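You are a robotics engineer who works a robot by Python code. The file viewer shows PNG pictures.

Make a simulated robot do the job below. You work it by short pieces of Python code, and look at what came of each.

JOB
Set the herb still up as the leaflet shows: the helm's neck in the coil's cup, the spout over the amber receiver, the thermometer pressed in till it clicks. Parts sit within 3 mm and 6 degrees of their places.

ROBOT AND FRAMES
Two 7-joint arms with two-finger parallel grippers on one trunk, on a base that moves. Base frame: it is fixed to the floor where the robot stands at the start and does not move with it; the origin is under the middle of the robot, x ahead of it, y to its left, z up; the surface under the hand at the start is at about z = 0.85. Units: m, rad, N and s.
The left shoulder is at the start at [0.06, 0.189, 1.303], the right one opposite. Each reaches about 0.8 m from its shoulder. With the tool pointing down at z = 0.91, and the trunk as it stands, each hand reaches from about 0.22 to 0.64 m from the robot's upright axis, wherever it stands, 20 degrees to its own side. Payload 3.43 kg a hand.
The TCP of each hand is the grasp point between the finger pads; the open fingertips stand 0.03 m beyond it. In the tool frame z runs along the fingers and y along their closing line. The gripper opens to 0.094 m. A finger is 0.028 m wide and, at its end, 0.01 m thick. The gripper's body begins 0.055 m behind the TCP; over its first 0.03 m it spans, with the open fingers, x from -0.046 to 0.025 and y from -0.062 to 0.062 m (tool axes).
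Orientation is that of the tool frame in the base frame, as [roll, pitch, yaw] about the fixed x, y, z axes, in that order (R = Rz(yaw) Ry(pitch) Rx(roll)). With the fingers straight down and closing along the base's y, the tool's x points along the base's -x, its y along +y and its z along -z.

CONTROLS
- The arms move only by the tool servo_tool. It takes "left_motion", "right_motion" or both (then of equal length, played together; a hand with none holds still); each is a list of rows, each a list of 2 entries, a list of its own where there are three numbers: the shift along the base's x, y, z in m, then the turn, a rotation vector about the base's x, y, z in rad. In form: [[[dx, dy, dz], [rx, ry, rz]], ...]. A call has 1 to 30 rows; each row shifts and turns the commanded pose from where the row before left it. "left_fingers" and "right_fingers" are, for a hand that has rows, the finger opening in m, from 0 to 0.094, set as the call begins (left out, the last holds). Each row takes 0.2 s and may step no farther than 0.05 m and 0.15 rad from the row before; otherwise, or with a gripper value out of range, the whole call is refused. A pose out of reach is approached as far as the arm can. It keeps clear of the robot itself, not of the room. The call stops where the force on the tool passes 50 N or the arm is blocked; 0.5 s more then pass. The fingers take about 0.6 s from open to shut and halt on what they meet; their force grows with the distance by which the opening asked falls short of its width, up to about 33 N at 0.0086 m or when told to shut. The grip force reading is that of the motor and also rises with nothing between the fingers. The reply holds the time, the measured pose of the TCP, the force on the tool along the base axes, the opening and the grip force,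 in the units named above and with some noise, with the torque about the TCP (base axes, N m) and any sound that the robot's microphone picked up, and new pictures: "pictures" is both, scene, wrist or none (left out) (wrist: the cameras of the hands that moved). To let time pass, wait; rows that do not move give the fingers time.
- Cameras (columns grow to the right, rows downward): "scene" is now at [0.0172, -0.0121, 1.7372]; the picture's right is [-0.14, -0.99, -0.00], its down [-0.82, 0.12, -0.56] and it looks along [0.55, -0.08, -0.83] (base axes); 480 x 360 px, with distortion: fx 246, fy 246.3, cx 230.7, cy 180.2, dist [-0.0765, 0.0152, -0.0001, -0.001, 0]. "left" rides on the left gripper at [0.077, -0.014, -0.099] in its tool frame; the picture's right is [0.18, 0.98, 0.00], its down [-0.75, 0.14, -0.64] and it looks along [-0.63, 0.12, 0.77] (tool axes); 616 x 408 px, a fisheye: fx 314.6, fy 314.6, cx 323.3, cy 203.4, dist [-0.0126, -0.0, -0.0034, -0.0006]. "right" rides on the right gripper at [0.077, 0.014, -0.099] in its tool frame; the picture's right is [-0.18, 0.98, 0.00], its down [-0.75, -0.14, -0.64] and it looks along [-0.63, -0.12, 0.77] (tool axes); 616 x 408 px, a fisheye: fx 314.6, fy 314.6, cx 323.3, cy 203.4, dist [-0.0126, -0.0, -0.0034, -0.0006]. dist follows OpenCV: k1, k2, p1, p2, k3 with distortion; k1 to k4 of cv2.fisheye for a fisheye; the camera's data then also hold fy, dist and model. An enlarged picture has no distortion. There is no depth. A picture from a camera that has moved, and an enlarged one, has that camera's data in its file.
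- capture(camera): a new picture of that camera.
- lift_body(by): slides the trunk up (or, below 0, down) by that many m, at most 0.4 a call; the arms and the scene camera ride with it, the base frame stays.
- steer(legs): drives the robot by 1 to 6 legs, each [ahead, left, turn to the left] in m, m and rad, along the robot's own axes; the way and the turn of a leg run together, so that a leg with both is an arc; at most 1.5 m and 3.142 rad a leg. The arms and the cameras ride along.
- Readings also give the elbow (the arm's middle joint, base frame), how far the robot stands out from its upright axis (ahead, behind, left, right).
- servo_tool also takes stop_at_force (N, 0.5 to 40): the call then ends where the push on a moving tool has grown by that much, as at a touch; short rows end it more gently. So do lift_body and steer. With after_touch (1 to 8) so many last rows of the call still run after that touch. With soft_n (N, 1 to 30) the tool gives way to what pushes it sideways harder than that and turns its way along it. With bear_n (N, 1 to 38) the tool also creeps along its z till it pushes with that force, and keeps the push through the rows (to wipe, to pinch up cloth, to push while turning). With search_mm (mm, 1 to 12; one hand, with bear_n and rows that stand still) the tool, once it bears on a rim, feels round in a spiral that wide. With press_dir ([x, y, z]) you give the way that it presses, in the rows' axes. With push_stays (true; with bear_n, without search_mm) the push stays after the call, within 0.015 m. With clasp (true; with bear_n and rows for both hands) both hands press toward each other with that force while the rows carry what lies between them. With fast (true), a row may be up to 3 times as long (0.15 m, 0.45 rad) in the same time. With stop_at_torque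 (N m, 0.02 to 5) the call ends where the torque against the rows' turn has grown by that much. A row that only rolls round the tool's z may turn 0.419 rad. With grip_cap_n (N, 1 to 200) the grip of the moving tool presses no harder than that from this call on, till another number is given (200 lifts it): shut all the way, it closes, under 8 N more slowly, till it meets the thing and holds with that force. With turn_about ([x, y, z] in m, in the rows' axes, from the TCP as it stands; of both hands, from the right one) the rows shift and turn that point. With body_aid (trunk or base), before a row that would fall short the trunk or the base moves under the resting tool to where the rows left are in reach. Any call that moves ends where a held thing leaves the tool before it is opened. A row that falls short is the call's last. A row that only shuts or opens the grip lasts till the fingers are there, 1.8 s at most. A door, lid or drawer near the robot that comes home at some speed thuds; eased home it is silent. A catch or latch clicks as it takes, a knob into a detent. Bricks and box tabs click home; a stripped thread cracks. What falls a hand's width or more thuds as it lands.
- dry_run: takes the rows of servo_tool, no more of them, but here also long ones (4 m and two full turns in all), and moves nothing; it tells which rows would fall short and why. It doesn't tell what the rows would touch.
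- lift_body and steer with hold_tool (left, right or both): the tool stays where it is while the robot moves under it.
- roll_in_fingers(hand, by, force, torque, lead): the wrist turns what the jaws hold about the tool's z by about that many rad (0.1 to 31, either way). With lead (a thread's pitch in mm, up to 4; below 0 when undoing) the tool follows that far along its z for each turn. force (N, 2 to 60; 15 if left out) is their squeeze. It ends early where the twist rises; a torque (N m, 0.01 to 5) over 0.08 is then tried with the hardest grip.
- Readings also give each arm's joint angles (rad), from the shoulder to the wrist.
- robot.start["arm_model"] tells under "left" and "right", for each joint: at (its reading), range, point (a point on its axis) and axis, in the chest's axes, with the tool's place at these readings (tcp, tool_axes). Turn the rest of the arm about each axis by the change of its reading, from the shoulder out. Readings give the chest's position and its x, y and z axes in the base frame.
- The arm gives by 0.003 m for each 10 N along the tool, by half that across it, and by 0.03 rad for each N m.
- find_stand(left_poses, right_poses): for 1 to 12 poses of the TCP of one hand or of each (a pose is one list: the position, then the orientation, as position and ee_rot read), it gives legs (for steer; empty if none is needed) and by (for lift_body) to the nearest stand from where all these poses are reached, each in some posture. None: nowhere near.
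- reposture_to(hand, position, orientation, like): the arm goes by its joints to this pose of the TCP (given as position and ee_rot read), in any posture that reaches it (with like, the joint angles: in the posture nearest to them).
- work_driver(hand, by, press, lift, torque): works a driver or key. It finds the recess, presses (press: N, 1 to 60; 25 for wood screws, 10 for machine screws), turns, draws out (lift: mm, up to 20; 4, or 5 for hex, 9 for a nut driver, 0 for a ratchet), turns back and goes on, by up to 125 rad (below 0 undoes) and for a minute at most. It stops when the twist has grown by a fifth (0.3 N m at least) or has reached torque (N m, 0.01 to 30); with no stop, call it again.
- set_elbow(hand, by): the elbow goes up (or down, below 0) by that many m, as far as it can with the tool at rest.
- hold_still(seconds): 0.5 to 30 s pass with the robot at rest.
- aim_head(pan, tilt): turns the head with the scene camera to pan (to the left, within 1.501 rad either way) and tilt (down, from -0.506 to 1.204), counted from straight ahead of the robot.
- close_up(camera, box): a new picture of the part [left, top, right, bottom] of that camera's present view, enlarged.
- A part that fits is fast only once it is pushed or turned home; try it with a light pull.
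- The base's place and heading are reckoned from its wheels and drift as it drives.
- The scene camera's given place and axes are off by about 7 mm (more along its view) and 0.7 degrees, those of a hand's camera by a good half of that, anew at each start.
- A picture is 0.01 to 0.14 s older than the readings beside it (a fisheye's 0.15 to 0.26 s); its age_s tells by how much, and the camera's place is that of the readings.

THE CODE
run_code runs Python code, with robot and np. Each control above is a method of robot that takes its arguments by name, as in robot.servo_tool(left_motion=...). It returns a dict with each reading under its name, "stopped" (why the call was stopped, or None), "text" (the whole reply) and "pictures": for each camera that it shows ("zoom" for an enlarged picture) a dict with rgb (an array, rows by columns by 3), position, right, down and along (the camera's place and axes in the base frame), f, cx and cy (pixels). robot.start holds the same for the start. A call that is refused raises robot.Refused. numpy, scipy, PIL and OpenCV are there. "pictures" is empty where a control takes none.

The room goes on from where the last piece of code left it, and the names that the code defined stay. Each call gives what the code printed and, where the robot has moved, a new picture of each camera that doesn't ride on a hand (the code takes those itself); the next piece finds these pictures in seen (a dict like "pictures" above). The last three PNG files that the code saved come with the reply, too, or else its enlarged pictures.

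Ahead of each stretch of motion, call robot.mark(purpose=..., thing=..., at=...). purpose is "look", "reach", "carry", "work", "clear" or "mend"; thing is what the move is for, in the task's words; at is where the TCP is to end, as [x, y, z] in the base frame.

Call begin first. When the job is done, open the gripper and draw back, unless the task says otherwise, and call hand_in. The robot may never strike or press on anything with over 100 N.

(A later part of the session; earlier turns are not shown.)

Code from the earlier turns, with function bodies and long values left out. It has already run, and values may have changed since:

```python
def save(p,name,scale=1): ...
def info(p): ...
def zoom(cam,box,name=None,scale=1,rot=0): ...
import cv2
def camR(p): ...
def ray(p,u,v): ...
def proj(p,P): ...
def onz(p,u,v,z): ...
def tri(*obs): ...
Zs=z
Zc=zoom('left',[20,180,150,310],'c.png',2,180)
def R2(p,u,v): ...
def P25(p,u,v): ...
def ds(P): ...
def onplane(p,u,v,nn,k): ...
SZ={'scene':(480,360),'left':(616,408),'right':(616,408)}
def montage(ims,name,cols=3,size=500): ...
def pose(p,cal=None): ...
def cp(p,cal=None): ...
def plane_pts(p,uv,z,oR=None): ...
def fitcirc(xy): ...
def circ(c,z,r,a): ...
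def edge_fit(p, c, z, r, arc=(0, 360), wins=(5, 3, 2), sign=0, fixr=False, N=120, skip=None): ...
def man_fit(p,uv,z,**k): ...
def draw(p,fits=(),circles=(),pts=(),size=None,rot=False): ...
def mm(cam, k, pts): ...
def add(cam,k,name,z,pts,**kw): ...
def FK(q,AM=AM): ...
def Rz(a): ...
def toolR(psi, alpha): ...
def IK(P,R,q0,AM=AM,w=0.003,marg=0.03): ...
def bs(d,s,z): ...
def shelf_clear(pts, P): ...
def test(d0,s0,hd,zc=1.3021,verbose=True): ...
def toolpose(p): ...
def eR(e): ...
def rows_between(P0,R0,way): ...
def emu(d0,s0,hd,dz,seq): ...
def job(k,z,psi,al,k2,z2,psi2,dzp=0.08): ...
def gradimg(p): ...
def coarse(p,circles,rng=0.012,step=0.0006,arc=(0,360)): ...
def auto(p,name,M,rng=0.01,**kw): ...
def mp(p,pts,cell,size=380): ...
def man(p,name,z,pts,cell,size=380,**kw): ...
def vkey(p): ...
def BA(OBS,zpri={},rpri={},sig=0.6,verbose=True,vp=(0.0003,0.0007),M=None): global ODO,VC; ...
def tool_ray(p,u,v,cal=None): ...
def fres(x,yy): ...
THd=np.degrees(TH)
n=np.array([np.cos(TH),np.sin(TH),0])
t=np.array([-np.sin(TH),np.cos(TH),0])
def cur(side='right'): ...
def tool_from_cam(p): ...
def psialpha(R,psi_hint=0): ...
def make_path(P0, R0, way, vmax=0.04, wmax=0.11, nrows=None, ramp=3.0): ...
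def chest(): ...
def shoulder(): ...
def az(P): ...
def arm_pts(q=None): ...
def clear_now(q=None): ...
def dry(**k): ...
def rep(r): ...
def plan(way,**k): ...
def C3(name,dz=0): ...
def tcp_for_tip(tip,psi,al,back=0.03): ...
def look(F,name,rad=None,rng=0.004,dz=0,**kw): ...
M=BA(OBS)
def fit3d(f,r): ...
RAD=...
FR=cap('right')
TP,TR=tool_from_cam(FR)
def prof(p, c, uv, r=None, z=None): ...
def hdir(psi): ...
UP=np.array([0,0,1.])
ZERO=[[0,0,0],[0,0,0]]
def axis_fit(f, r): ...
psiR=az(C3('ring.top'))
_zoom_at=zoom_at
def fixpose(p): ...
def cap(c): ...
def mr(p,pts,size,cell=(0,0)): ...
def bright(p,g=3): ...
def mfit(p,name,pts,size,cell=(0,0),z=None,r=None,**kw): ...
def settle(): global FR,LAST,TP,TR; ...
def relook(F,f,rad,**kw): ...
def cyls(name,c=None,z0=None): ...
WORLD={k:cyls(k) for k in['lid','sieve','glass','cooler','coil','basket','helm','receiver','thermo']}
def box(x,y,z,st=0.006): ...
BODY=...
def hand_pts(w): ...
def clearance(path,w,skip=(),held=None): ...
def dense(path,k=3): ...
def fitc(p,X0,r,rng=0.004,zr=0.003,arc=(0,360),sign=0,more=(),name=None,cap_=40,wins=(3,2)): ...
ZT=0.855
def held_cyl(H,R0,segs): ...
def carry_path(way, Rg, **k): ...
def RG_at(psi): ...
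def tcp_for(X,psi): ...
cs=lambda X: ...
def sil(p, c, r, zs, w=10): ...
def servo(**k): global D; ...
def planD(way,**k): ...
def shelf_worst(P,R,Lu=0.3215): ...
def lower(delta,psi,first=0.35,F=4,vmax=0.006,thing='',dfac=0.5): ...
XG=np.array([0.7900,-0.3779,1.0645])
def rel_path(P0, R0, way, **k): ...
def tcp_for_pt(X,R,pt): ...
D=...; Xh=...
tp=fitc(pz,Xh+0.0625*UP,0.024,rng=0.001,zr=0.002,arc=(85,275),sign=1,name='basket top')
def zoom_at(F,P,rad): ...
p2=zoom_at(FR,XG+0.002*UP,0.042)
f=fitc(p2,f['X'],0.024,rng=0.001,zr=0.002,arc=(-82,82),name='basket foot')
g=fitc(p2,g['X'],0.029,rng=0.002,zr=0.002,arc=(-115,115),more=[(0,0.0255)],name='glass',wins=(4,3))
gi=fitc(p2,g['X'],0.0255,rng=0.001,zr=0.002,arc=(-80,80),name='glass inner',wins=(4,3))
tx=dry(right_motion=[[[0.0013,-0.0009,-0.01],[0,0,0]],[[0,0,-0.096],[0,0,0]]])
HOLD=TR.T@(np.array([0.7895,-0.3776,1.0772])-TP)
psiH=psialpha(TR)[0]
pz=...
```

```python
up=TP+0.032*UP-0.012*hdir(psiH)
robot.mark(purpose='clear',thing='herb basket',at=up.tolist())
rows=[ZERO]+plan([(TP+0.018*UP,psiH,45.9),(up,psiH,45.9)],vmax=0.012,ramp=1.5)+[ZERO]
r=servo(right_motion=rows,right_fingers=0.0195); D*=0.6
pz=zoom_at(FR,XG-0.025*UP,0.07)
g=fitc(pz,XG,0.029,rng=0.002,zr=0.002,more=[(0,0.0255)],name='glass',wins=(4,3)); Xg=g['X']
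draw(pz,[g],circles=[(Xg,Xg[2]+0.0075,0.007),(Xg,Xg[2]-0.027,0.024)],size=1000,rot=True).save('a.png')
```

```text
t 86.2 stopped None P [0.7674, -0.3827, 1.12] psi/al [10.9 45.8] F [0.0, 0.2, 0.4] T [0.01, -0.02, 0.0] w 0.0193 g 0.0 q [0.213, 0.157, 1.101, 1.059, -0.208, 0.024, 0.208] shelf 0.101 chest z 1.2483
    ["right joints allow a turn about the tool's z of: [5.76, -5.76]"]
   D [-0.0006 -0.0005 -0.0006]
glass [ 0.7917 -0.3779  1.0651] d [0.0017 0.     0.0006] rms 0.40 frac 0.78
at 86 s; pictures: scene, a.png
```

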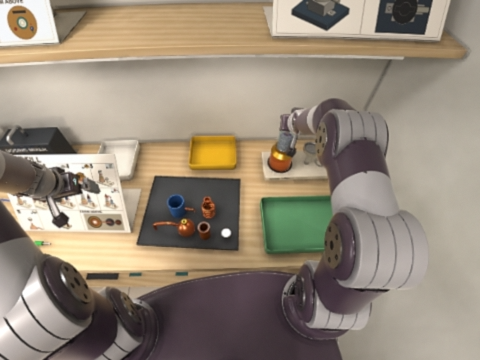

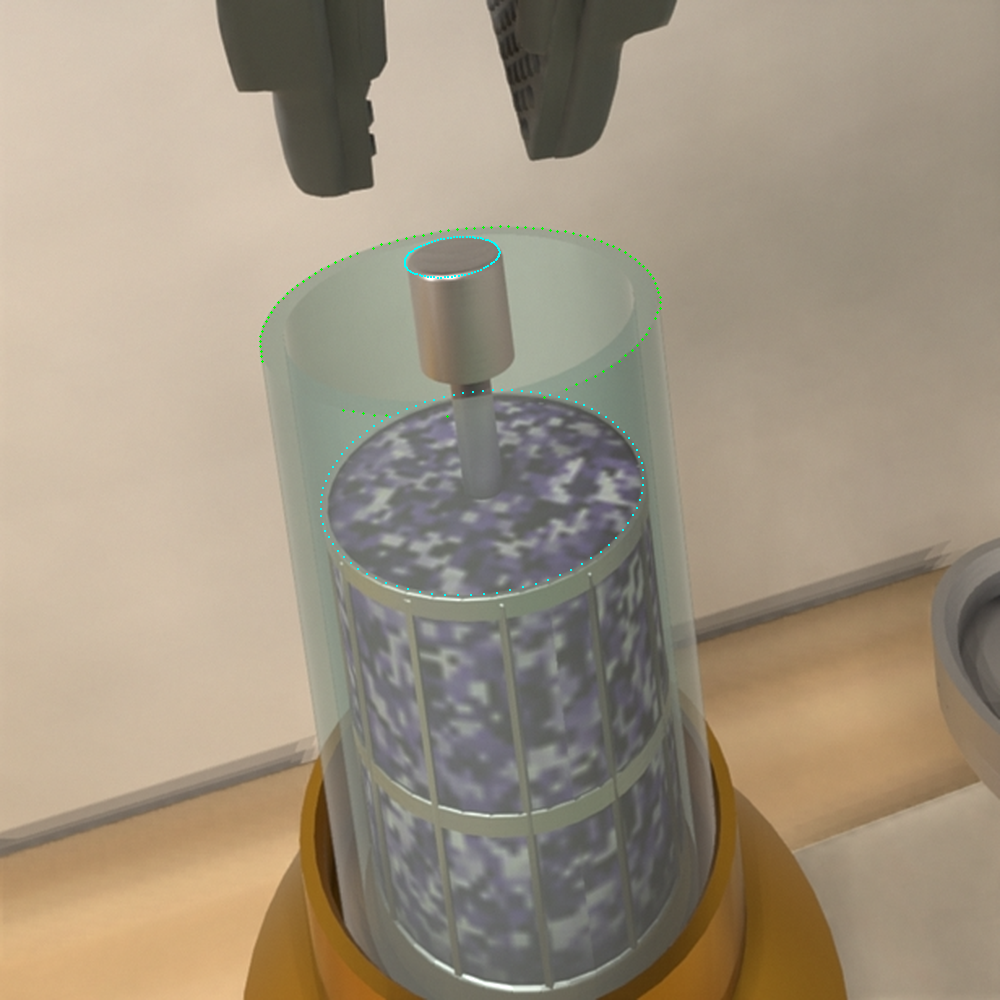

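```python
WORLD['basket']=cyls('basket',XG,0.9746)
XD=np.array([0.8238,-0.4888,0.9724]); XSM=np.array([0.8428,-0.5495,0.885])
pd_=zoom_at(FR,(XD+XSM)/2,0.08); draw(pd_,circles=[(XD,XD[2],0.034),(XD,XD[2]-0.016,0.034),(XSM,XSM[2],0.0245),(XSM,0.88,0.0245)],size=1000,rot=True).save('a.png')
WORLD['dish']=[('dish',XD[:2],0.034,0.956,0.9724),('post',XD[:2],0.011,0.88,0.96),('ring',XSM[:2],0.0245,0.88,0.886)]
def hand_pts(w):
    F=np.r_[box((-.014,.014),(w/2,w/2+.012),(.012,.03),.004),box((-.015,.015),(w/2,w/2+.019),(-.055,.012),.004)]
    return np.r_[F,F*[1,-1,1]]
def dish_clear(P,R,w):
    X=np.r_[hand_pts(w),BODY]@R.T+P; best=9
    for _,c,r_,a,b in WORLD['dish']+WORLD['glass']+WORLD['lid'][:1]:
        dr=np.linalg.norm(X[:,:2]-c,axis=1)-r_; dz=np.maximum(a-X[:,2],X[:,2]-b); best=min(best,np.where((dr>0)&(dz>0),np.hypot(dr,dz),np.maximum(dr,dz)).min())
    return best
def wrist_ok(P,R):
    S_=shoulder(); W=P-0.205*R[:,2]; v=W-S_; h=np.hypot(*v[:2]); u=np.r_[v[:2]/h,0]; L=np.linalg.norm(v)
    if L>0.59: return L,None
    a=np.arccos(np.clip((0.3215**2+L*L-0.2727**2)/(2*0.3215*L),-1,1))+np.arctan2(v[2],h); E=S_+0.3215*(np.cos(a)*u+np.sin(a)*UP); f=(W-E)/0.2727
    return L,np.degrees(np.arccos(f@R[:,2]))
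for psi in(-90,-75,-60,-45,-20,0,10,20,30,40,60,90):
    out=[]
    for a_ in(0,10,20,30,40,50,60):
        best=(-1,0)
        for h in(0.014,0.02,0.028,0.036,0.044):
            R=toolR(THd+psi,a_); P=tcp_for_tip(np.r_[XSM[:2],0.948-h]+0.004*np.sin(np.radians(a_))*hdir(THd+psi),THd+psi,a_)
            c=min(dish_clear(P,R,0.048),dish_clear(P+0.009*UP,R,0.038))
            if c>best[0]: best=(c,h,wrist_ok(P,R))
        L,b=best[2]; out.append('%4.0f/%2.0f%s'%(best[0]*1000,best[1]*1000,' X  ' if b is None else ' %3.0f'%b))
    print(psi,' | '.join(out))
```

```text
-90   18/14 X   |   13/14 X   |   -3/14 X   |  -13/44 X   |  -11/44 X   |  -10/44 X   |   -8/28 X  
-75   13/14 X   |    8/14 X   |   -3/14  64 |  -13/44  54 |  -13/44  51 |  -10/44  53 |   -8/20  58
-60    7/14 X   |    1/14 X   |   -4/14  51 |   -7/14  38 |   -8/28  34 |   -8/14  37 |   -8/14  45
-45   -3/14 X   |   -7/20 X   |   -8/20  42 |   -8/36  25 |   -8/28  20 |   -8/14  26 |  -10/14  38
-20   -7/28 X   |   -8/14 X   |   -8/20  37 |   -8/14  16 |   -8/28   4 |   -8/44  22 |   -3/44  37
0   -7/28 X   |   -8/20 X   |   -8/20  41 |   -8/44  24 |   -4/44  18 |    1/44  26 |    6/44  38
10   -7/28 X   |   -8/20 X   |   -7/44  45 |   -4/44  31 |    1/44  26 |    6/44  31 |    6/36  41
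20   -7/28 X   |   -8/28 X   |   -4/44  52 |    0/44  40 |    6/44  36 |    7/44  39 |   10/36  47
30   -7/28 X   |   -6/44 X   |    0/44 X   |    5/44  51 |    9/44  48 |   10/36  50 |   14/36  56
40   -7/20 X   |   -1/44 X   |    5/44 X   |   11/44 X   |   11/36 X   |   15/36 X   |   14/36 X  
60    5/14 X   |   12/44 X   |   15/36 X   |   18/36 X   |   17/36 X   |   18/28 X   |   18/28 X  
90   18/14 X   |   22/36 X   |   23/28 X   |   26/28 X   |   25/28 X   |   23/28 X   |   23/20 X
at 86 s; pictures: a.png
```

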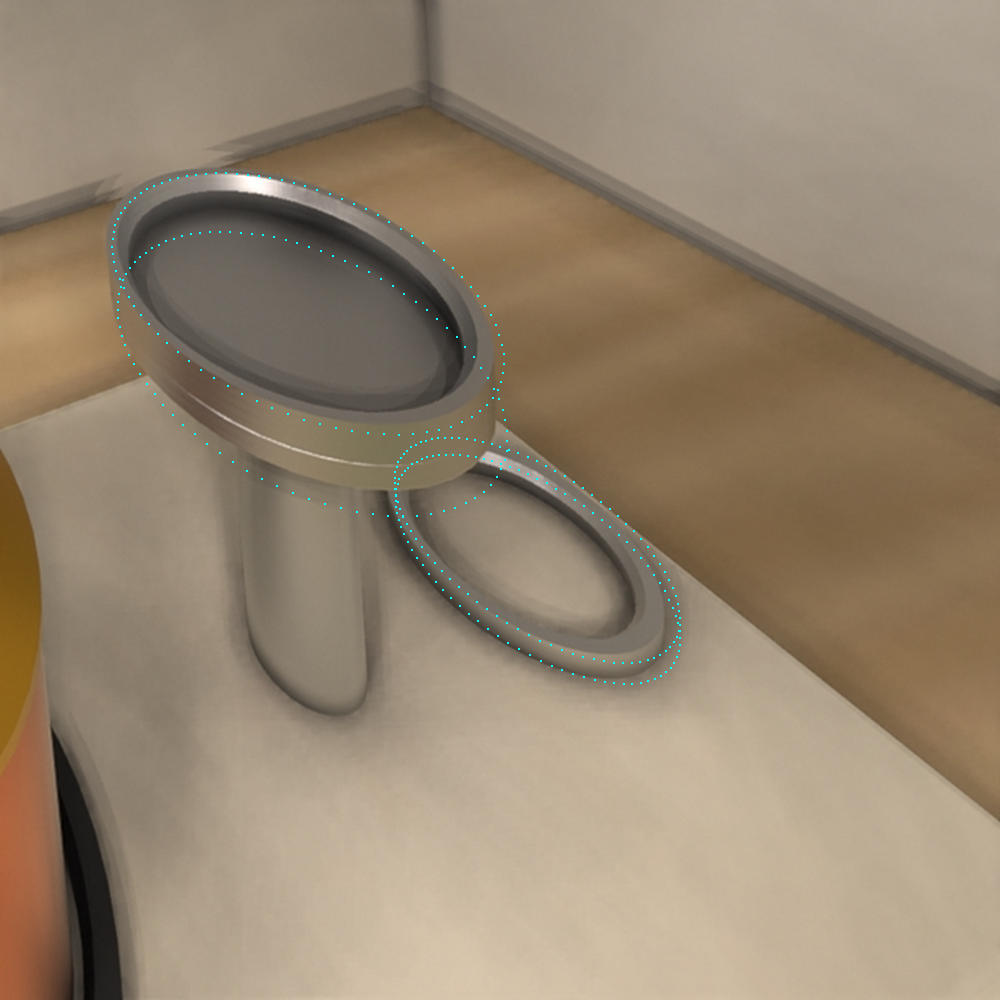

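```python
print('green tray corner',ds(tri((cp(dict(Zc,cam='left')),)+R2(Zc,345,1072)[1:],(cp(Zs),476/2,469/2))[0]))
WORLD['dish'][0]=('dish',XD[:2],0.034,0.959,0.9724); XSM=np.array([0.8420,-0.5480,0.885])
S=C3('receiver.top'); al=48; psiS=az(S); HG=0.037
gS=tcp_for_tip(S-HG*UP+0.003*hdir(psiS),psiS,al); preS=gS+0.04*UP-0.04*hdir(psiS)
print(clearance([(gS,toolR(psiS,al))],0.06,skip=['receiver']))
psiP=THd+27; pP=tcp_for_tip(np.r_[XSM[:2],0.948-HG]+0.003*hdir(psiP),psiP,al); print(dish_clear(pP,toolR(psiP,al),0.048),dish_clear(pP+0.01*UP,toolR(psiP,al),0.038),wrist_ok(pP,toolR(psiP,al)))
path=rel_path(TP+D,TR,[(TP-0.06*hdir(psiH)+0.015*t,0,46),(bs(0.43,-0.44,1.03),0,47),(preS,0,al)],vmax=0.04)
print(clearance(dense(path+[(gS,toolR(psiS,al))]),0.06,skip=['receiver']))
p2=make_path(gS,toolR(psiS,al),[(gS+0.05*UP,psiS,al),(bs(0.40,-0.50,0.99),THd+35,al),(bs(0.50,-0.76,0.975),psiP,al),(pP+0.012*UP,psiP,al),(pP,psiP,al)],nrows=12,vmax=0.05)
print(len(path),dry(right_motion=rows_between(TP+D,TR,path+[(gS,toolR(psiS,al))]+p2)))
```

```text
green tray corner [ 0.4853 -0.4774  0.8929]
{('helm', 'fing'): 0.017, ('thermo', 'fing'): 0.014}
0.013549971384811201 0.009257877223431273 (np.float64(0.5559520078297744), np.float64(45.49587496764054))
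{('helm', 'fing'): 0.017, ('thermo', 'fing'): 0.014}
15 right hand would fall short: row 14, 15 (row 14: the arm would meet the robot's body; short by 0.011 m and 0.035 rad; another posture of the arm reaches the last pose)
at 86 s; pictures: scene
```

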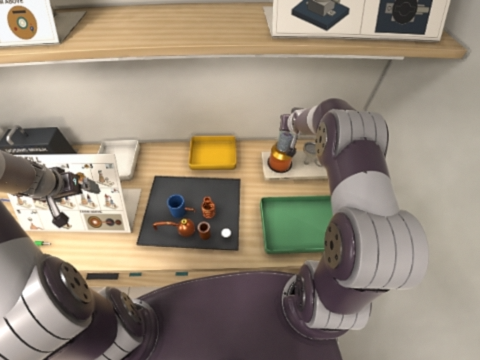

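```python
WORLD['green']=[('g',bs(d_,s_,0)[:2],0.006,0.85,0.895) for d_,s_ in [(0.49,s_) for s_ in np.arange(-0.83,-0.46,0.01)]+[(d_,-0.47) for d_ in np.arange(0.26,0.5,0.01)]]
for dps in(12,18):
    psiS=az(S)+dps; gS=tcp_for_tip(S-HG*UP+0.003*hdir(psiS),psiS,al); preS=gS+0.052*UP-0.012*hdir(psiS)
    path=rel_path(TP+D,TR,[(TP-0.06*hdir(psiH)+0.015*t,0,46),(bs(0.44,-0.42,1.03),0,47),(preS,dps,al)],vmax=0.04)
    print(clearance(dense(path+[(gS,toolR(psiS,al))]),0.06,skip=['receiver']))
    p2=make_path(gS,toolR(psiS,al),[(gS+0.05*UP,psiS,al),(bs(0.40,-0.50,0.99),THd+40,al),(bs(0.50,-0.76,0.975),psiP,al),(pP+0.012*UP,psiP,al),(pP,psiP,al)],nrows=12,vmax=0.05)
    print(len(path),dry(right_motion=rows_between(TP+D,TR,path+[(gS,toolR(psiS,al))]+p2)))
```

```text
{}
15 every row is in reach
{}
15 every row is in reach
at 86 s; pictures: scene
```

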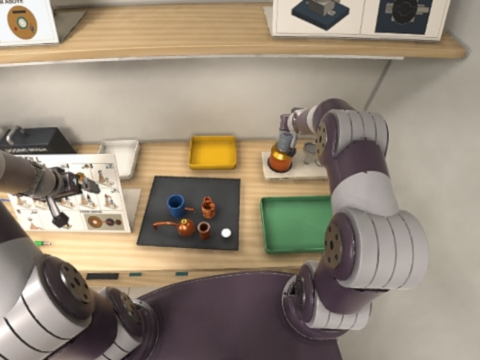

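```python
rows=rows_between(TP+D,TR,path)+[ZERO]*2
robot.mark(purpose='reach',thing='amber receiver',at=gS.tolist())
r=servo(right_motion=rows,right_fingers=0.06); print(TP-preS); D*=0.6
pz=zoom_at(FR,S-0.025*UP,0.06); f=fitc(pz,S,0.019,name='receiver',more=[(0,0.0155)]); XS=f['X']
draw(pz,[f],size=900,rot=True).save('a.png')
```

```text
Traceback (most recent call last):
  File "code77", line 4, in <module>
    r=servo(right_motion=rows,right_fingers=0.06); print(TP-preS); D*=0.6
  File "code57", line 6, in servo
    P0=TP.copy(); rows=k['right_motion']; S_=np.sum([x[0] for x in rows],0); r=_servo(**k)
                                                                               ~~~~~~^^^^^
  File "code31", line 7, in servo
    r=robot.servo_tool(**k); LAST=r; rep(r); FR=cap('right'); TP,TR=tool_from_cam(FR)
Refused: row 12 steps farther than a row can; nothing moved
at 86 s; pictures: scene
```

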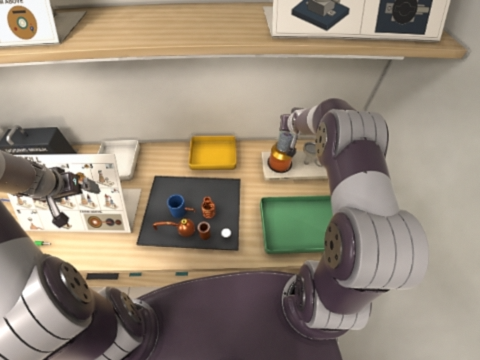

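```python
def ok_rows(rows): return max(np.linalg.norm(x[0]) for x in rows)<0.049 and max(np.linalg.norm(x[1]) for x in rows)<0.148
path=rel_path(TP+D,TR,[(TP-0.06*hdir(psiH)+0.015*t,0,46),(bs(0.44,-0.42,1.03),0,47),(preS,dps,al)],vmax=0.038,wmax=0.06)
rows=rows_between(TP+D,TR,path)+[ZERO]*2; tx=dry(right_motion=rows+[[(gS-preS).tolist(),[0,0,0]]]); print(len(rows),ok_rows(rows),tx)
if tx.startswith('every') and ok_rows(rows):
    robot.mark(purpose='reach',thing='amber receiver',at=gS.tolist())
    r=servo(right_motion=rows,right_fingers=0.06); print(TP-preS); D*=0.6
    pz=zoom_at(FR,S-0.025*UP,0.06); f=fitc(pz,S,0.019,name='receiver',more=[(0,0.0155)]); XS=f['X']
    draw(pz,[f],size=900,rot=True).save('a.png')
```

```text
19 True every row is in reach
t 90.8 stopped None P [0.4081, -0.2011, 0.9582] psi/al [75.1 47.9] F [0.4, 0.5, -0.3] T [-0.01, -0.05, 0.02] w 0.0598 g 0.1 q [-0.349, 0.176, 1.428, 1.593, -0.534, -0.885, -0.033] shelf 0.263 chest z 1.2514
    ["right joints allow a turn about the tool's z of: [3.142, -2.967]"]
   D [-0.0004  0.0003  0.0003]
[ 0.0004 -0.0003 -0.0003]
receiver [ 0.4149 -0.1694  0.9238] d [-0.0001  0.001   0.0004] rms 0.51 frac 0.80
at 91 s; pictures: scene, a.png
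```

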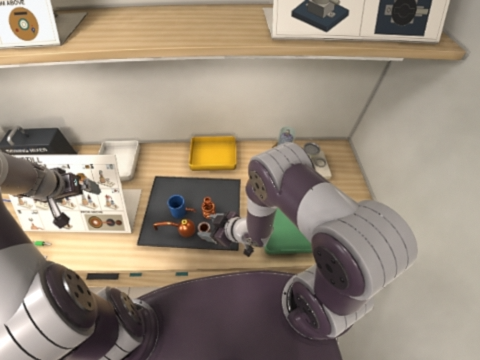

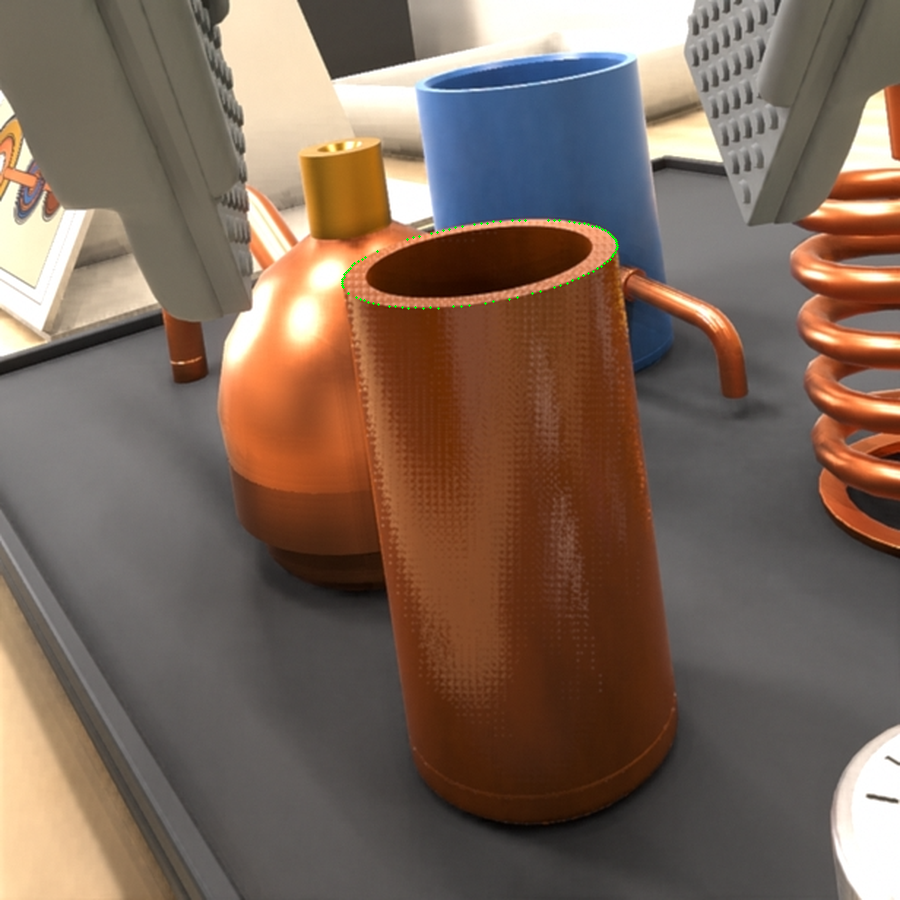

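```python
SV={}
SV['thermo1']=zoom_at(FR,C3('thermo.top',-0.015),0.03); SV['helm1']=zoom_at(FR,C3('helm.top',-0.035),0.05); SV['neck1']=zoom_at(FR,C3('helm.top',-0.04)+0.11*hdir(THd+86),0.04); SV['spout1']=zoom_at(FR,C3('cooler.top',-0.05)-0.045*t,0.04)
gS=tcp_for_tip(XS-HG*UP+0.003*hdir(psiS),psiS,al)
robot.mark(purpose='reach',thing='amber receiver',at=gS.tolist())
r=servo(right_motion=planD([(gS,psiS,al)],vmax=0.015,ramp=2)); print(TP-gS)
r=servo(right_motion=[ZERO],right_fingers=0.0,grip_cap_n=20)
pz=zoom_at(FR,XS-0.034*UP,0.05)
SV['thermo2']=zoom_at(FR,C3('thermo.top',-0.015),0.028); SV['helm2']=zoom_at(FR,C3('helm.top',-0.035),0.05)
montage([draw(pz,circles=[(XS,XS[2],0.019),(XS,ZT,0.019)],size=600,rot=True)]+[draw(SV[k],size=600,rot=True) for k in('thermo1','thermo2','neck1','spout1','helm2')],'a.png',3,600)
```

```text
t 92.3 stopped None P [0.4109, -0.1884, 0.9067] psi/al [76.3 48. ] F [-0.1, -0.2, 0.1] T [0.03, -0.01, -0.01] w 0.0598 g 0.0 q [-0.37, 0.415, 1.45, 1.363, -0.518, -0.915, -0.058] shelf 0.262 chest z 1.2515
    ["right joints allow a turn about the tool's z of: [3.142, -2.967]"]
   D [-0.0005  0.0002  0.0002]
[ 0.0005 -0.0002 -0.0002]
t 93.5 stopped None P [0.4107, -0.1882, 0.9066] psi/al [76.3 48.2] F [-0.9, 0.0, 0.6] T [0.03, -0.03, -0.02] w 0.037 g 18.9 q [-0.372, 0.419, 1.454, 1.361, -0.513, -0.922, -0.063] shelf 0.263 chest z 1.2514
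    ["right joints allow a turn about the tool's z of: [3.142, -2.967]"]
   D [-0.0003 -0.      0.0003]
at 94 s; pictures: scene, a.png
```

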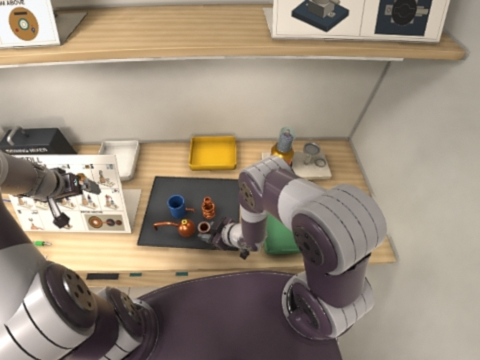

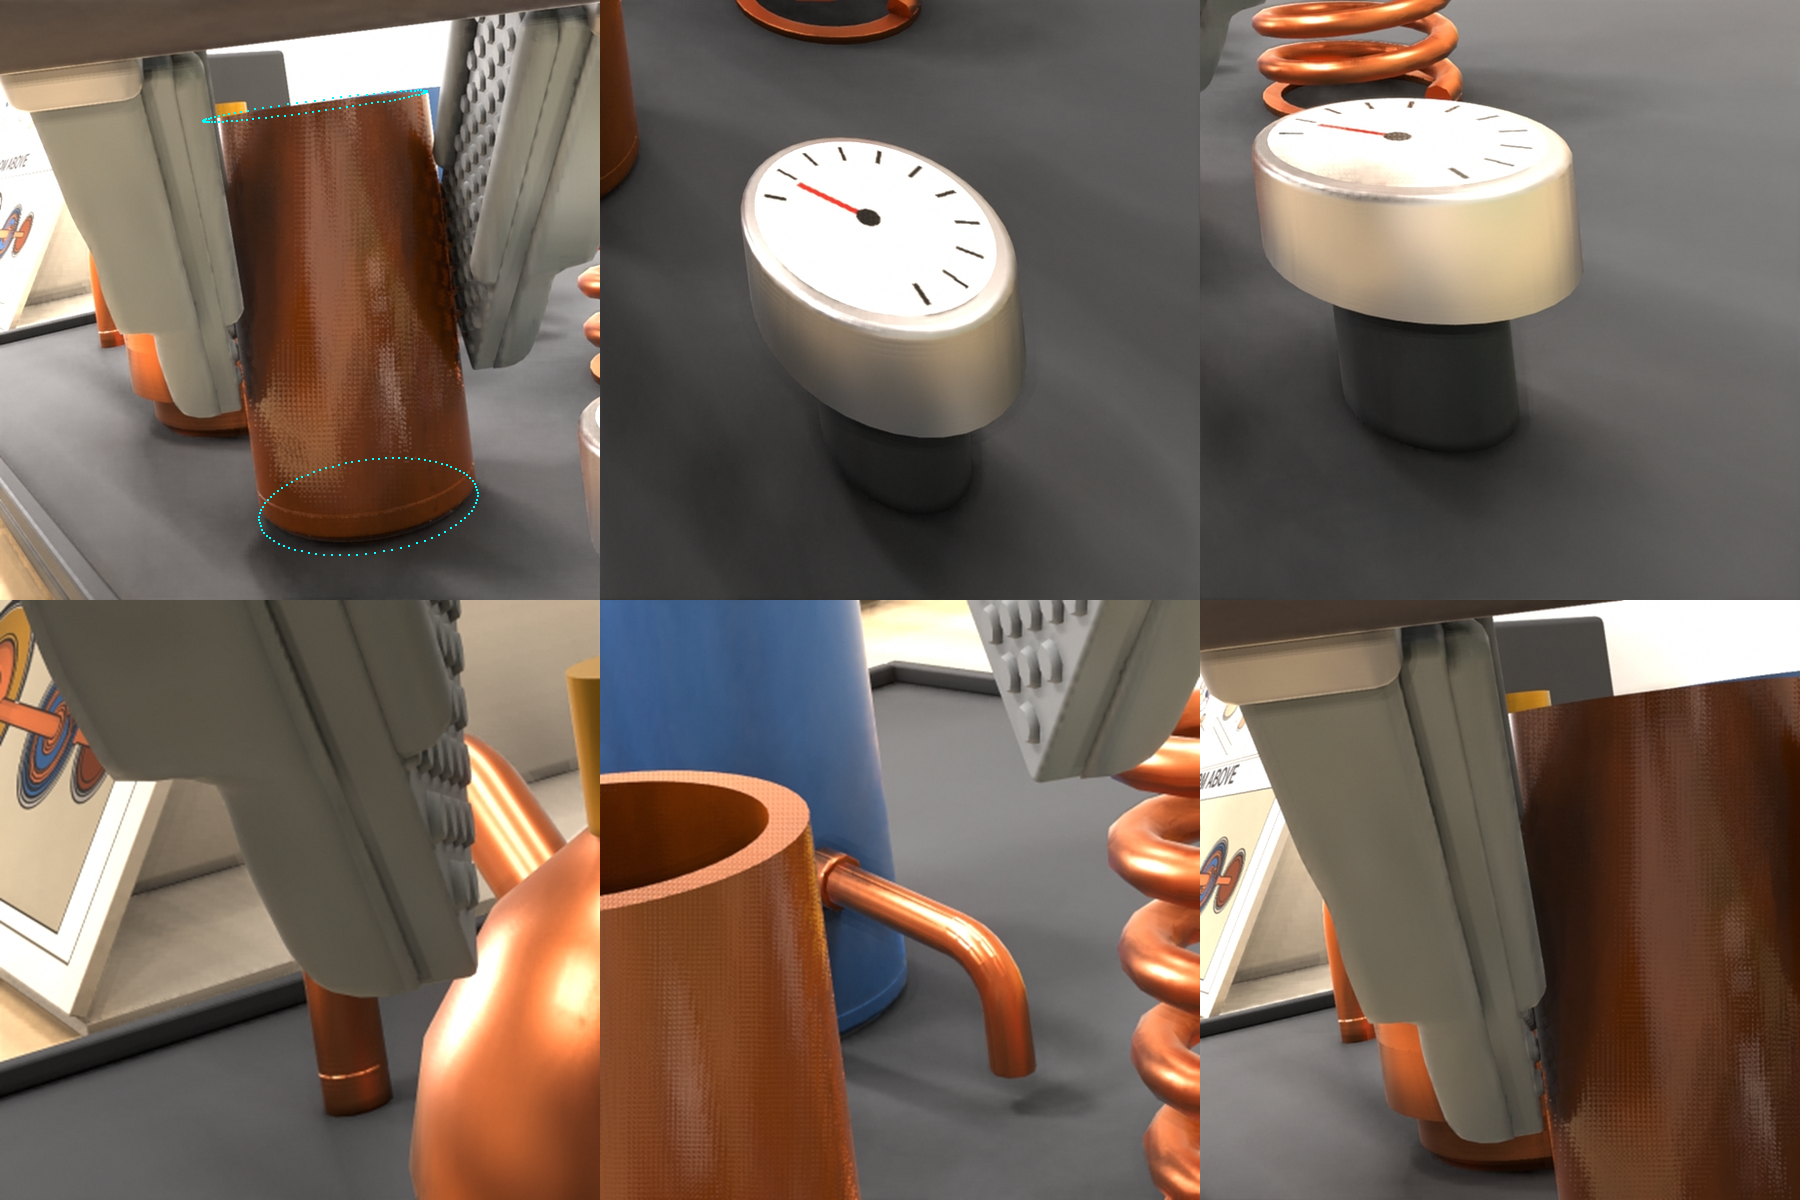

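```python
c_=sil(pz,XS,0.019,np.linspace(0.861,0.868,8)); print(c_,XS)
HOLD=TR.T@(np.r_[c_,XS[2]]-TP); print(HOLD); HOLD[1]=0; RG=TR.copy(); del WORLD['receiver']
HR=0.0685
pP=tcp_for(np.r_[XSM[:2],0.88+HR],psiP); pre=pP+0.016*UP-0.035*hdir(psiP)
way=[(TP+0.045*UP-0.003*t,psiS),(bs(0.39,-0.44,0.995),THd+48),(bs(0.47,-0.72,0.985),psiP+3),(bs(0.555,-0.80,0.962),psiP),(pre,psiP)]
path=carry_path(way,RG,vmax=0.04); print(ds(pre),clearance(dense(path),0.038,held=held_cyl(HOLD,TR,[(0.019,0),(0.019,-0.03),(0.019,-HR)])))
print('wall gap',min((np.r_[BODY,[[0,0,-0.205]]]@R.T+P).dot(t).min() for P,R in path)+0.945)
rows=rows_between(TP+D,TR,path)+[ZERO]*2; tx=dry(right_motion=rows+[[(0.035*hdir(psiP)).tolist(),[0,0,0]],[[0,0,-0.02],[0,0,0]]]); print(len(rows),ok_rows(rows),tx)
```

```text
lateral -0.0002 dr -0.0003
[ 0.4151 -0.1695] [ 0.4149 -0.1694  0.9238]
[-0.0257  0.0001  0.0028]
[ 0.6123 -0.7815  0.9473] {('dish', 'held'): 0.01, ('tray', 'held'): 0.002}
wall gap 0.03270233212359119
23 True every row is in reach
at 94 s; pictures: scene
```

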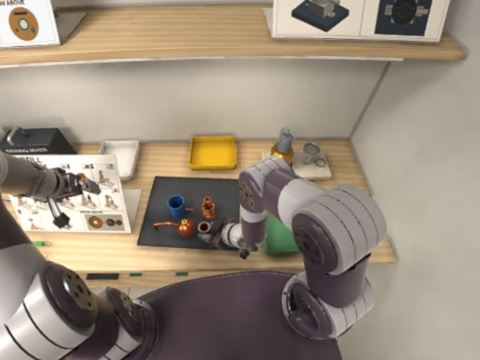

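```python
u,v=mr(pd_,[(428,103)],1000)[0]; print('room corner',ds(plane_pts(pd_,[[u,v]],0.851)[0]))
u,v=mr(pd_,[(990,400)],1000)[0]; print('wall foot',ds(plane_pts(pd_,[[u,v]],0.851)[0]))
pre=pP+0.016*UP-0.035*hdir(THd+14)
way=[(TP+0.045*UP-0.003*t,psiS),(bs(0.39,-0.44,0.995),THd+48),(bs(0.47,-0.70,0.985),psiP+3),(bs(0.555,-0.778,0.962),psiP),(pre,psiP)]
path=carry_path(way,RG,vmax=0.04); print(clearance(dense(path),0.038,held=held_cyl(HOLD,TR,[(0.019,0),(0.019,-0.03),(0.019,-HR)])))
print('wall gap',min((np.r_[BODY,[[0,0,-0.205]]]@R.T+P).dot(t).min() for P,R in path)+0.945)
rows=rows_between(TP+D,TR,path)+[ZERO]*2; tx=dry(right_motion=rows+[[(0.035*hdir(THd+14)).tolist(),[0,0,0]],[[0,0,-0.02],[0,0,0]]]); print(len(rows),ok_rows(rows),tx)
if tx.startswith('every') and ok_rows(rows):
    robot.mark(purpose='carry',thing='amber receiver',at=pre.tolist())
    r=servo(right_motion=rows); print(TP-pre); D*=0.6
    Xh=TP+TR@HOLD
    pz=zoom_at(FR,XSM+0.03*UP-0.015*n,0.065)
    draw(pz,circles=[(Xh,Xh[2],0.019),(Xh,Xh[2]-HR,0.019),(XSM,0.885,0.024),(XD,XD[2],0.034)],size=1100,rot=True).save('a.png')
```

```text
room corner [ 0.8284 -0.942   0.851 ]
wall foot [ 0.6695 -0.9436  0.851 ]
{('dish', 'held'): 0.01, ('tray', 'held'): 0.002}
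wall gap 0.05430415141849754
22 True every row is in reach
t 98.6 stopped None P [0.798, -0.5789, 0.946] psi/al [43.  48.2] F [0.1, 0.3, -0.4] T [0.01, 0.01, 0.02] w 0.0368 g 18.3 q [0.801, 1.169, 0.401, 0.885, -1.834, -0.78, 0.958] shelf 0.19 chest z 1.2446
    ["right joints allow a turn about the tool's z of: [2.094, -4.363]"]
   D [-0.0004  0.0004  0.0013]
[ 0.0004 -0.0004 -0.0013]
at 99 s; pictures: scene, a.png
```

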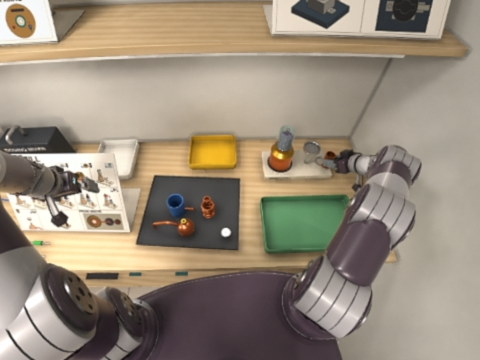

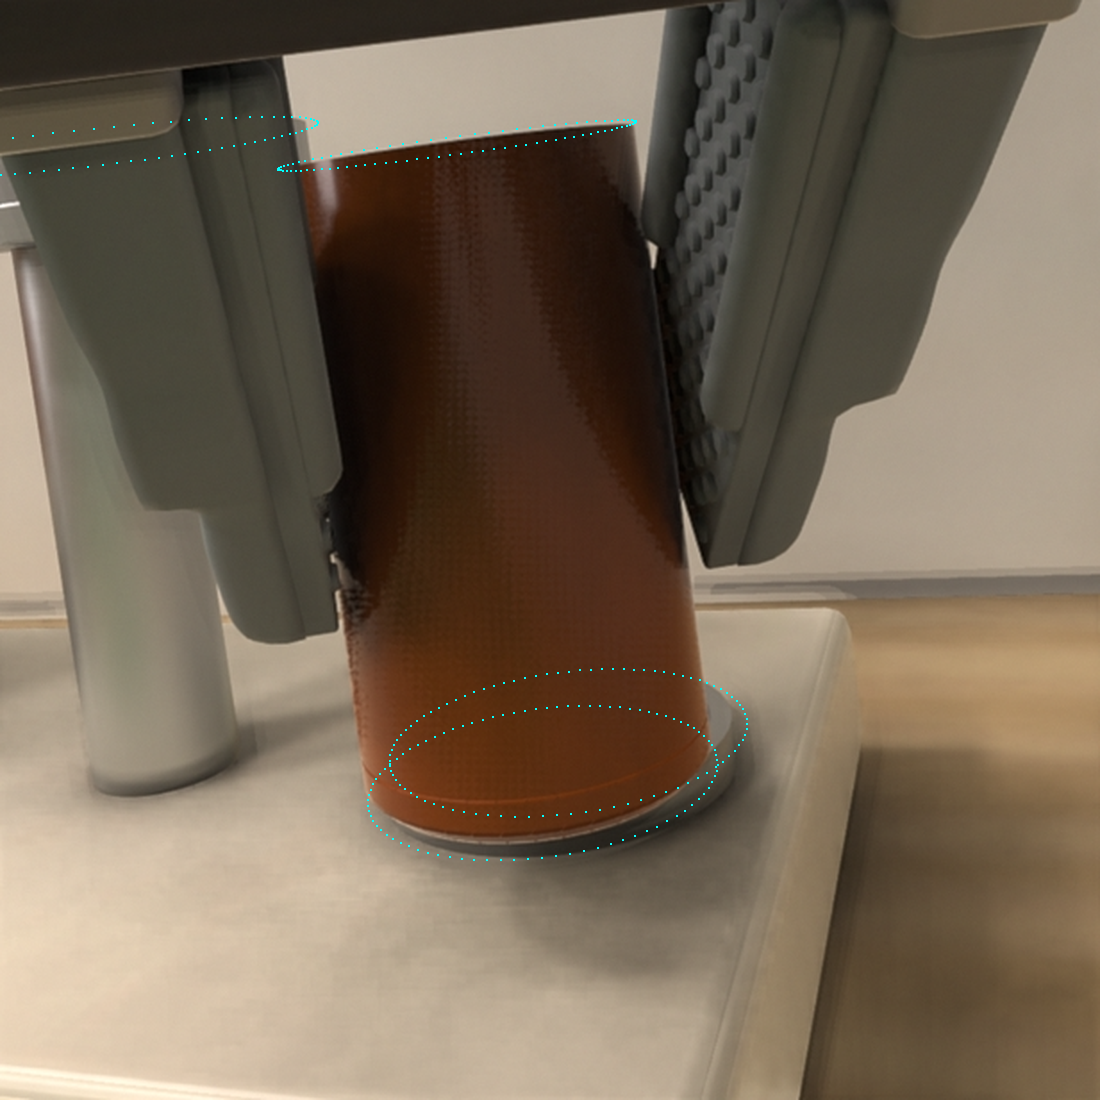

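```python
tgt=pP+0.0135*UP+0.001*hdir(psiP+90)-0.001*hdir(psiP)
print(dish_clear(tgt,RG_at(psiP),0.038))
robot.mark(purpose='carry',thing='amber receiver',at=tgt.tolist())
r=servo(right_motion=rows_between(TP+D*[1,1,0],TR,carry_path([(tgt,psiP)],RG,vmax=0.012,ramp=1.5))+[ZERO]*2); print(TP-tgt); D*=0.6
Xh=TP+TR@HOLD
pz=zoom_at(FR,XSM+0.008*UP,0.034)
draw(pz,circles=[(Xh,Xh[2]-HR,0.019),(XSM,0.885,0.024)],size=1100,rot=True).save('a.png'); print(Xh)
```

```text
0.007108534739833765
t 100.1 stopped None P [0.8263, -0.5622, 0.9456] psi/al [43.  48.2] F [-0.1, 0.2, -0.7] T [0.03, 0.0, 0.02] w 0.0368 g 18.2 q [0.75, 1.279, 0.3, 0.792, -1.887, -0.771, 1.084] shelf 0.183 chest z 1.2446
    ["right joints allow a turn about the tool's z of: [1.92, -4.363]"]
   D [ 0.0002  0.0012 -0.0001]
[-0.0002 -0.0012  0.0008]
[ 0.8403 -0.5491  0.9628]
at 100 s; pictures: scene, a.png
```

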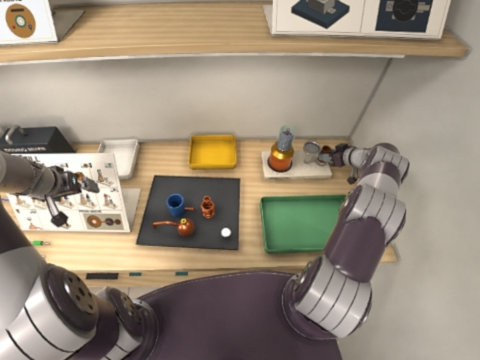

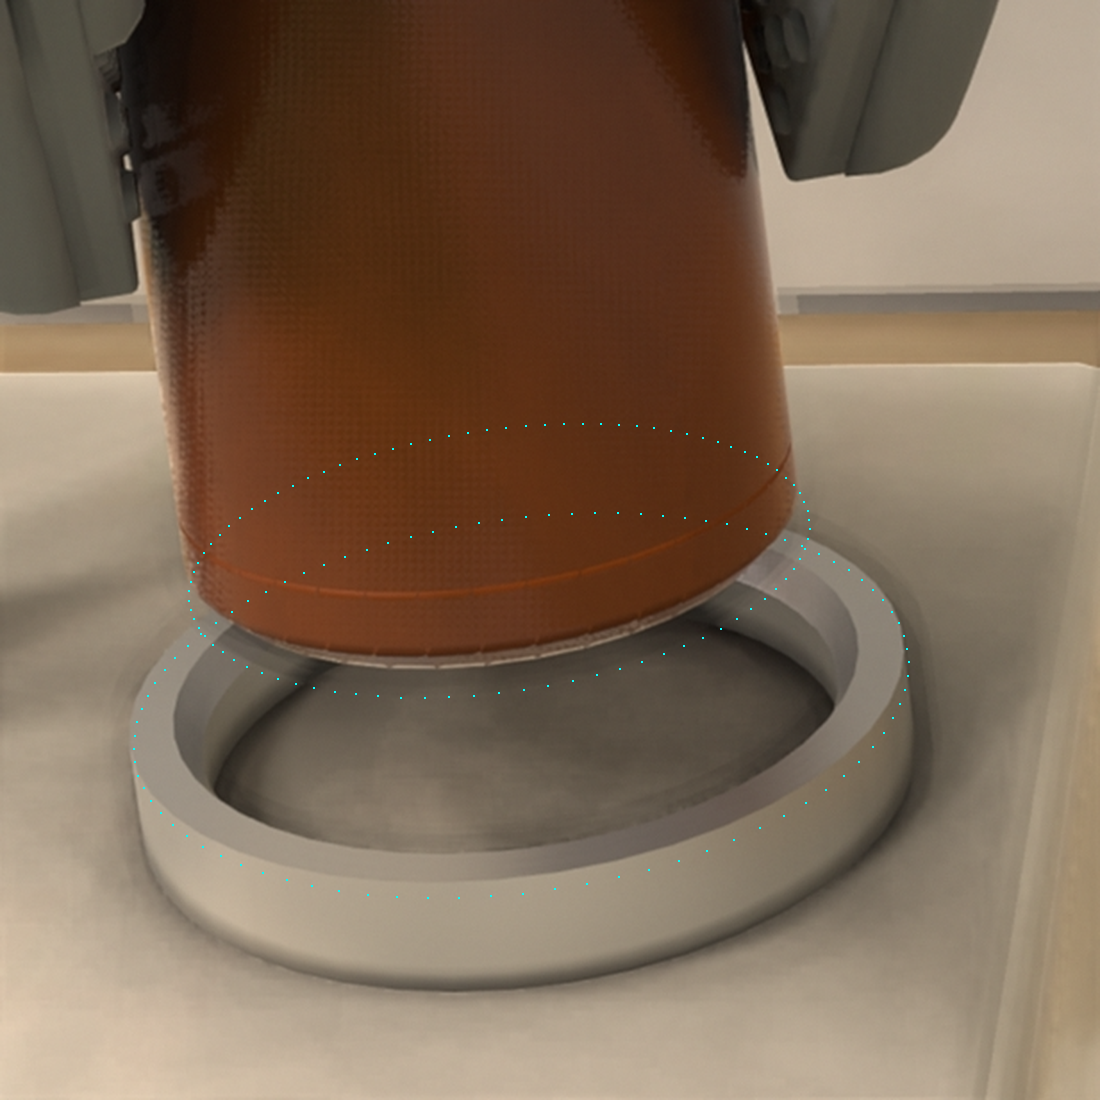

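```python
M['small.top']=(XSM[:2],0.886,0.024); RAD['small.top']=0.024
g=mfit(pz,'small.top',[(190,627),(130,720),(200,835),(420,883),(700,833),(865,735),(903,645),(850,560)],1100,arc=(-125,125))
f=mfit(pz,'receiver.top',[(182,528),(240,572),(400,596),(580,573),(720,518),(791,452)],1100,z=Xh[2]-HR+0.005,arc=(-80,80))
c_=sil(pz,f['X'],0.019,f['X'][2]+np.linspace(0.001,0.015,8)); print(c_)
print('dist ring-dish',np.linalg.norm(g['X'][:2]-XD[:2]),'cam dist',np.linalg.norm(f['X'][:2]-cp(pz)['position'][:2]))
draw(pz,[f,g],size=900,rot=True).save('a.png')
```

```text
small.top [ 0.842  -0.5478  0.8858] r@z 0.0239 rms 0.34 frac 0.97
receiver.top [ 0.8403 -0.549   0.9002] r@z 0.0193 rms 0.57 frac 0.71
lateral -0.0000 dr -0.0004
[ 0.8403 -0.549 ]
dist ring-dish 0.0617255873030082 cam dist 0.14473424641867702
at 100 s; pictures: a.png
```

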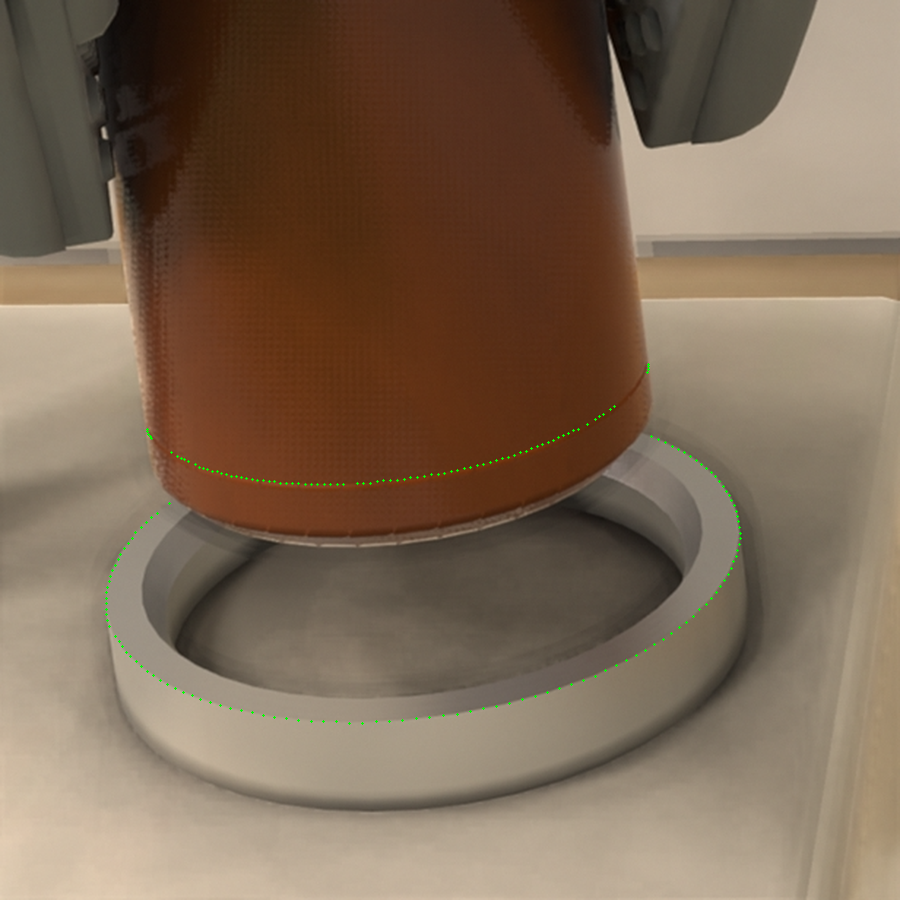

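```python
r=lower([0.0011,0.0008,-0.0175],psiP,thing='amber receiver',F=3,vmax=0.005)
Xh=TP+TR@HOLD
pz=zoom_at(FR,XSM+0.008*UP,0.034)
g=fitc(pz,g['X'],0.024,rng=0.002,zr=0.002,arc=(-100,100),name='ring'); print(sil(pz,Xh,0.019,np.linspace(0.89,0.9,8)),Xh)
draw(pz,[g],size=900,rot=True).save('a.png')
```

```text
t 101.8 stopped stopped in row 6 (right hand): the force on the tool changed by as much as was asked; the commanded pose now lies on the row's line, as far along as the tool got P [0.8274, -0.5612, 0.9329] psi/al [42.6 48.2] F [0.5, -0.5, -1.7] T [0.0, 0.02, 0.06] w 0.0368 g 18.7 q [0.745, 1.319, 0.291, 0.768, -1.876, -0.761, 1.084] shelf 0.191 chest z 1.2446
    ["right joints allow a turn about the tool's z of: [1.92, -4.363]", "stopped in row 6 (right hand): the force on the tool changed by as much as was asked; the commanded pose now lies on the row's line, as far along as the tool got"]
   D [0.0001 0.0002 0.    ]
left to go [ 0.     -0.0002 -0.0048] part [ 0.8415 -0.5482  0.9501]
ring [ 0.8421 -0.5479  0.8857] d [ 0.0001 -0.0002 -0.0001] rms 0.26 frac 0.97
lateral 0.0002 dr -0.0004
[ 0.8414 -0.548 ] [ 0.8415 -0.5482  0.9501]
at 102 s; pictures: scene, a.png
```

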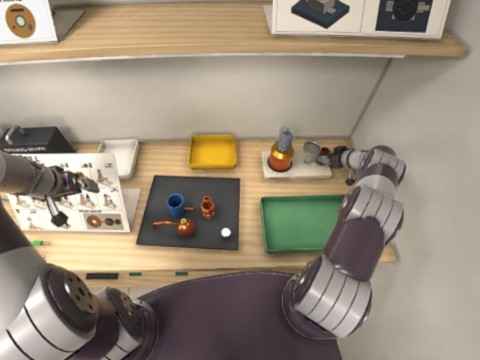

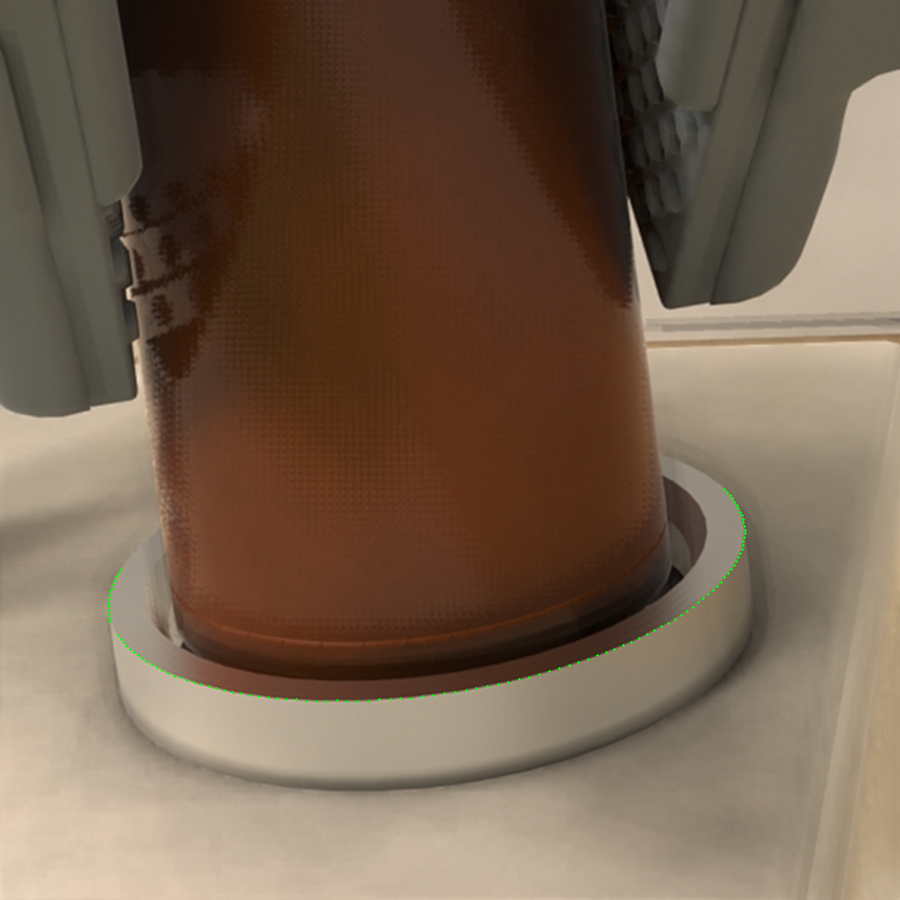

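```python
robot.mark(purpose='carry',thing='amber receiver',at=(TP-0.003*UP).tolist())
r=servo(right_motion=[[[0,0,-0.0015],[0,0,0]]]*4+[ZERO]*2,stop_at_force=5); Xh=TP+TR@HOLD; print(Xh)
pz=zoom_at(FR,XSM+0.008*UP,0.034)
g=fitc(pz,g['X'],0.024,rng=0.002,zr=0.002,arc=(-100,100),name='ring')
draw(pz,[g],size=900,rot=True).save('a.png')
```

```text
t 103.3 stopped stopped in row 5 (right hand): the force on the tool changed by as much as was asked; the commanded pose now lies on the row's line, as far along as the tool got P [0.8278, -0.5622, 0.9317] psi/al [42.6 48.4] F [-0.3, 1.4, 1.1] T [0.03, -0.03, 0.05] w 0.0368 g 18.3 q [0.749, 1.335, 0.284, 0.756, -1.876, -0.766, 1.082] shelf 0.194 chest z 1.2445
    ["right joints allow a turn about the tool's z of: [1.92, -4.363]", "stopped in row 5 (right hand): the force on the tool changed by as much as was asked; the commanded pose now lies on the row's line, as far along as the tool got"]
   D [-0.0003  0.0012  0.    ]
[ 0.8419 -0.5492  0.949 ]
ring [ 0.8421 -0.548   0.8866] d [ 0.     -0.0001  0.001 ] rms 0.37 frac 0.97
at 103 s; pictures: scene, a.png
```

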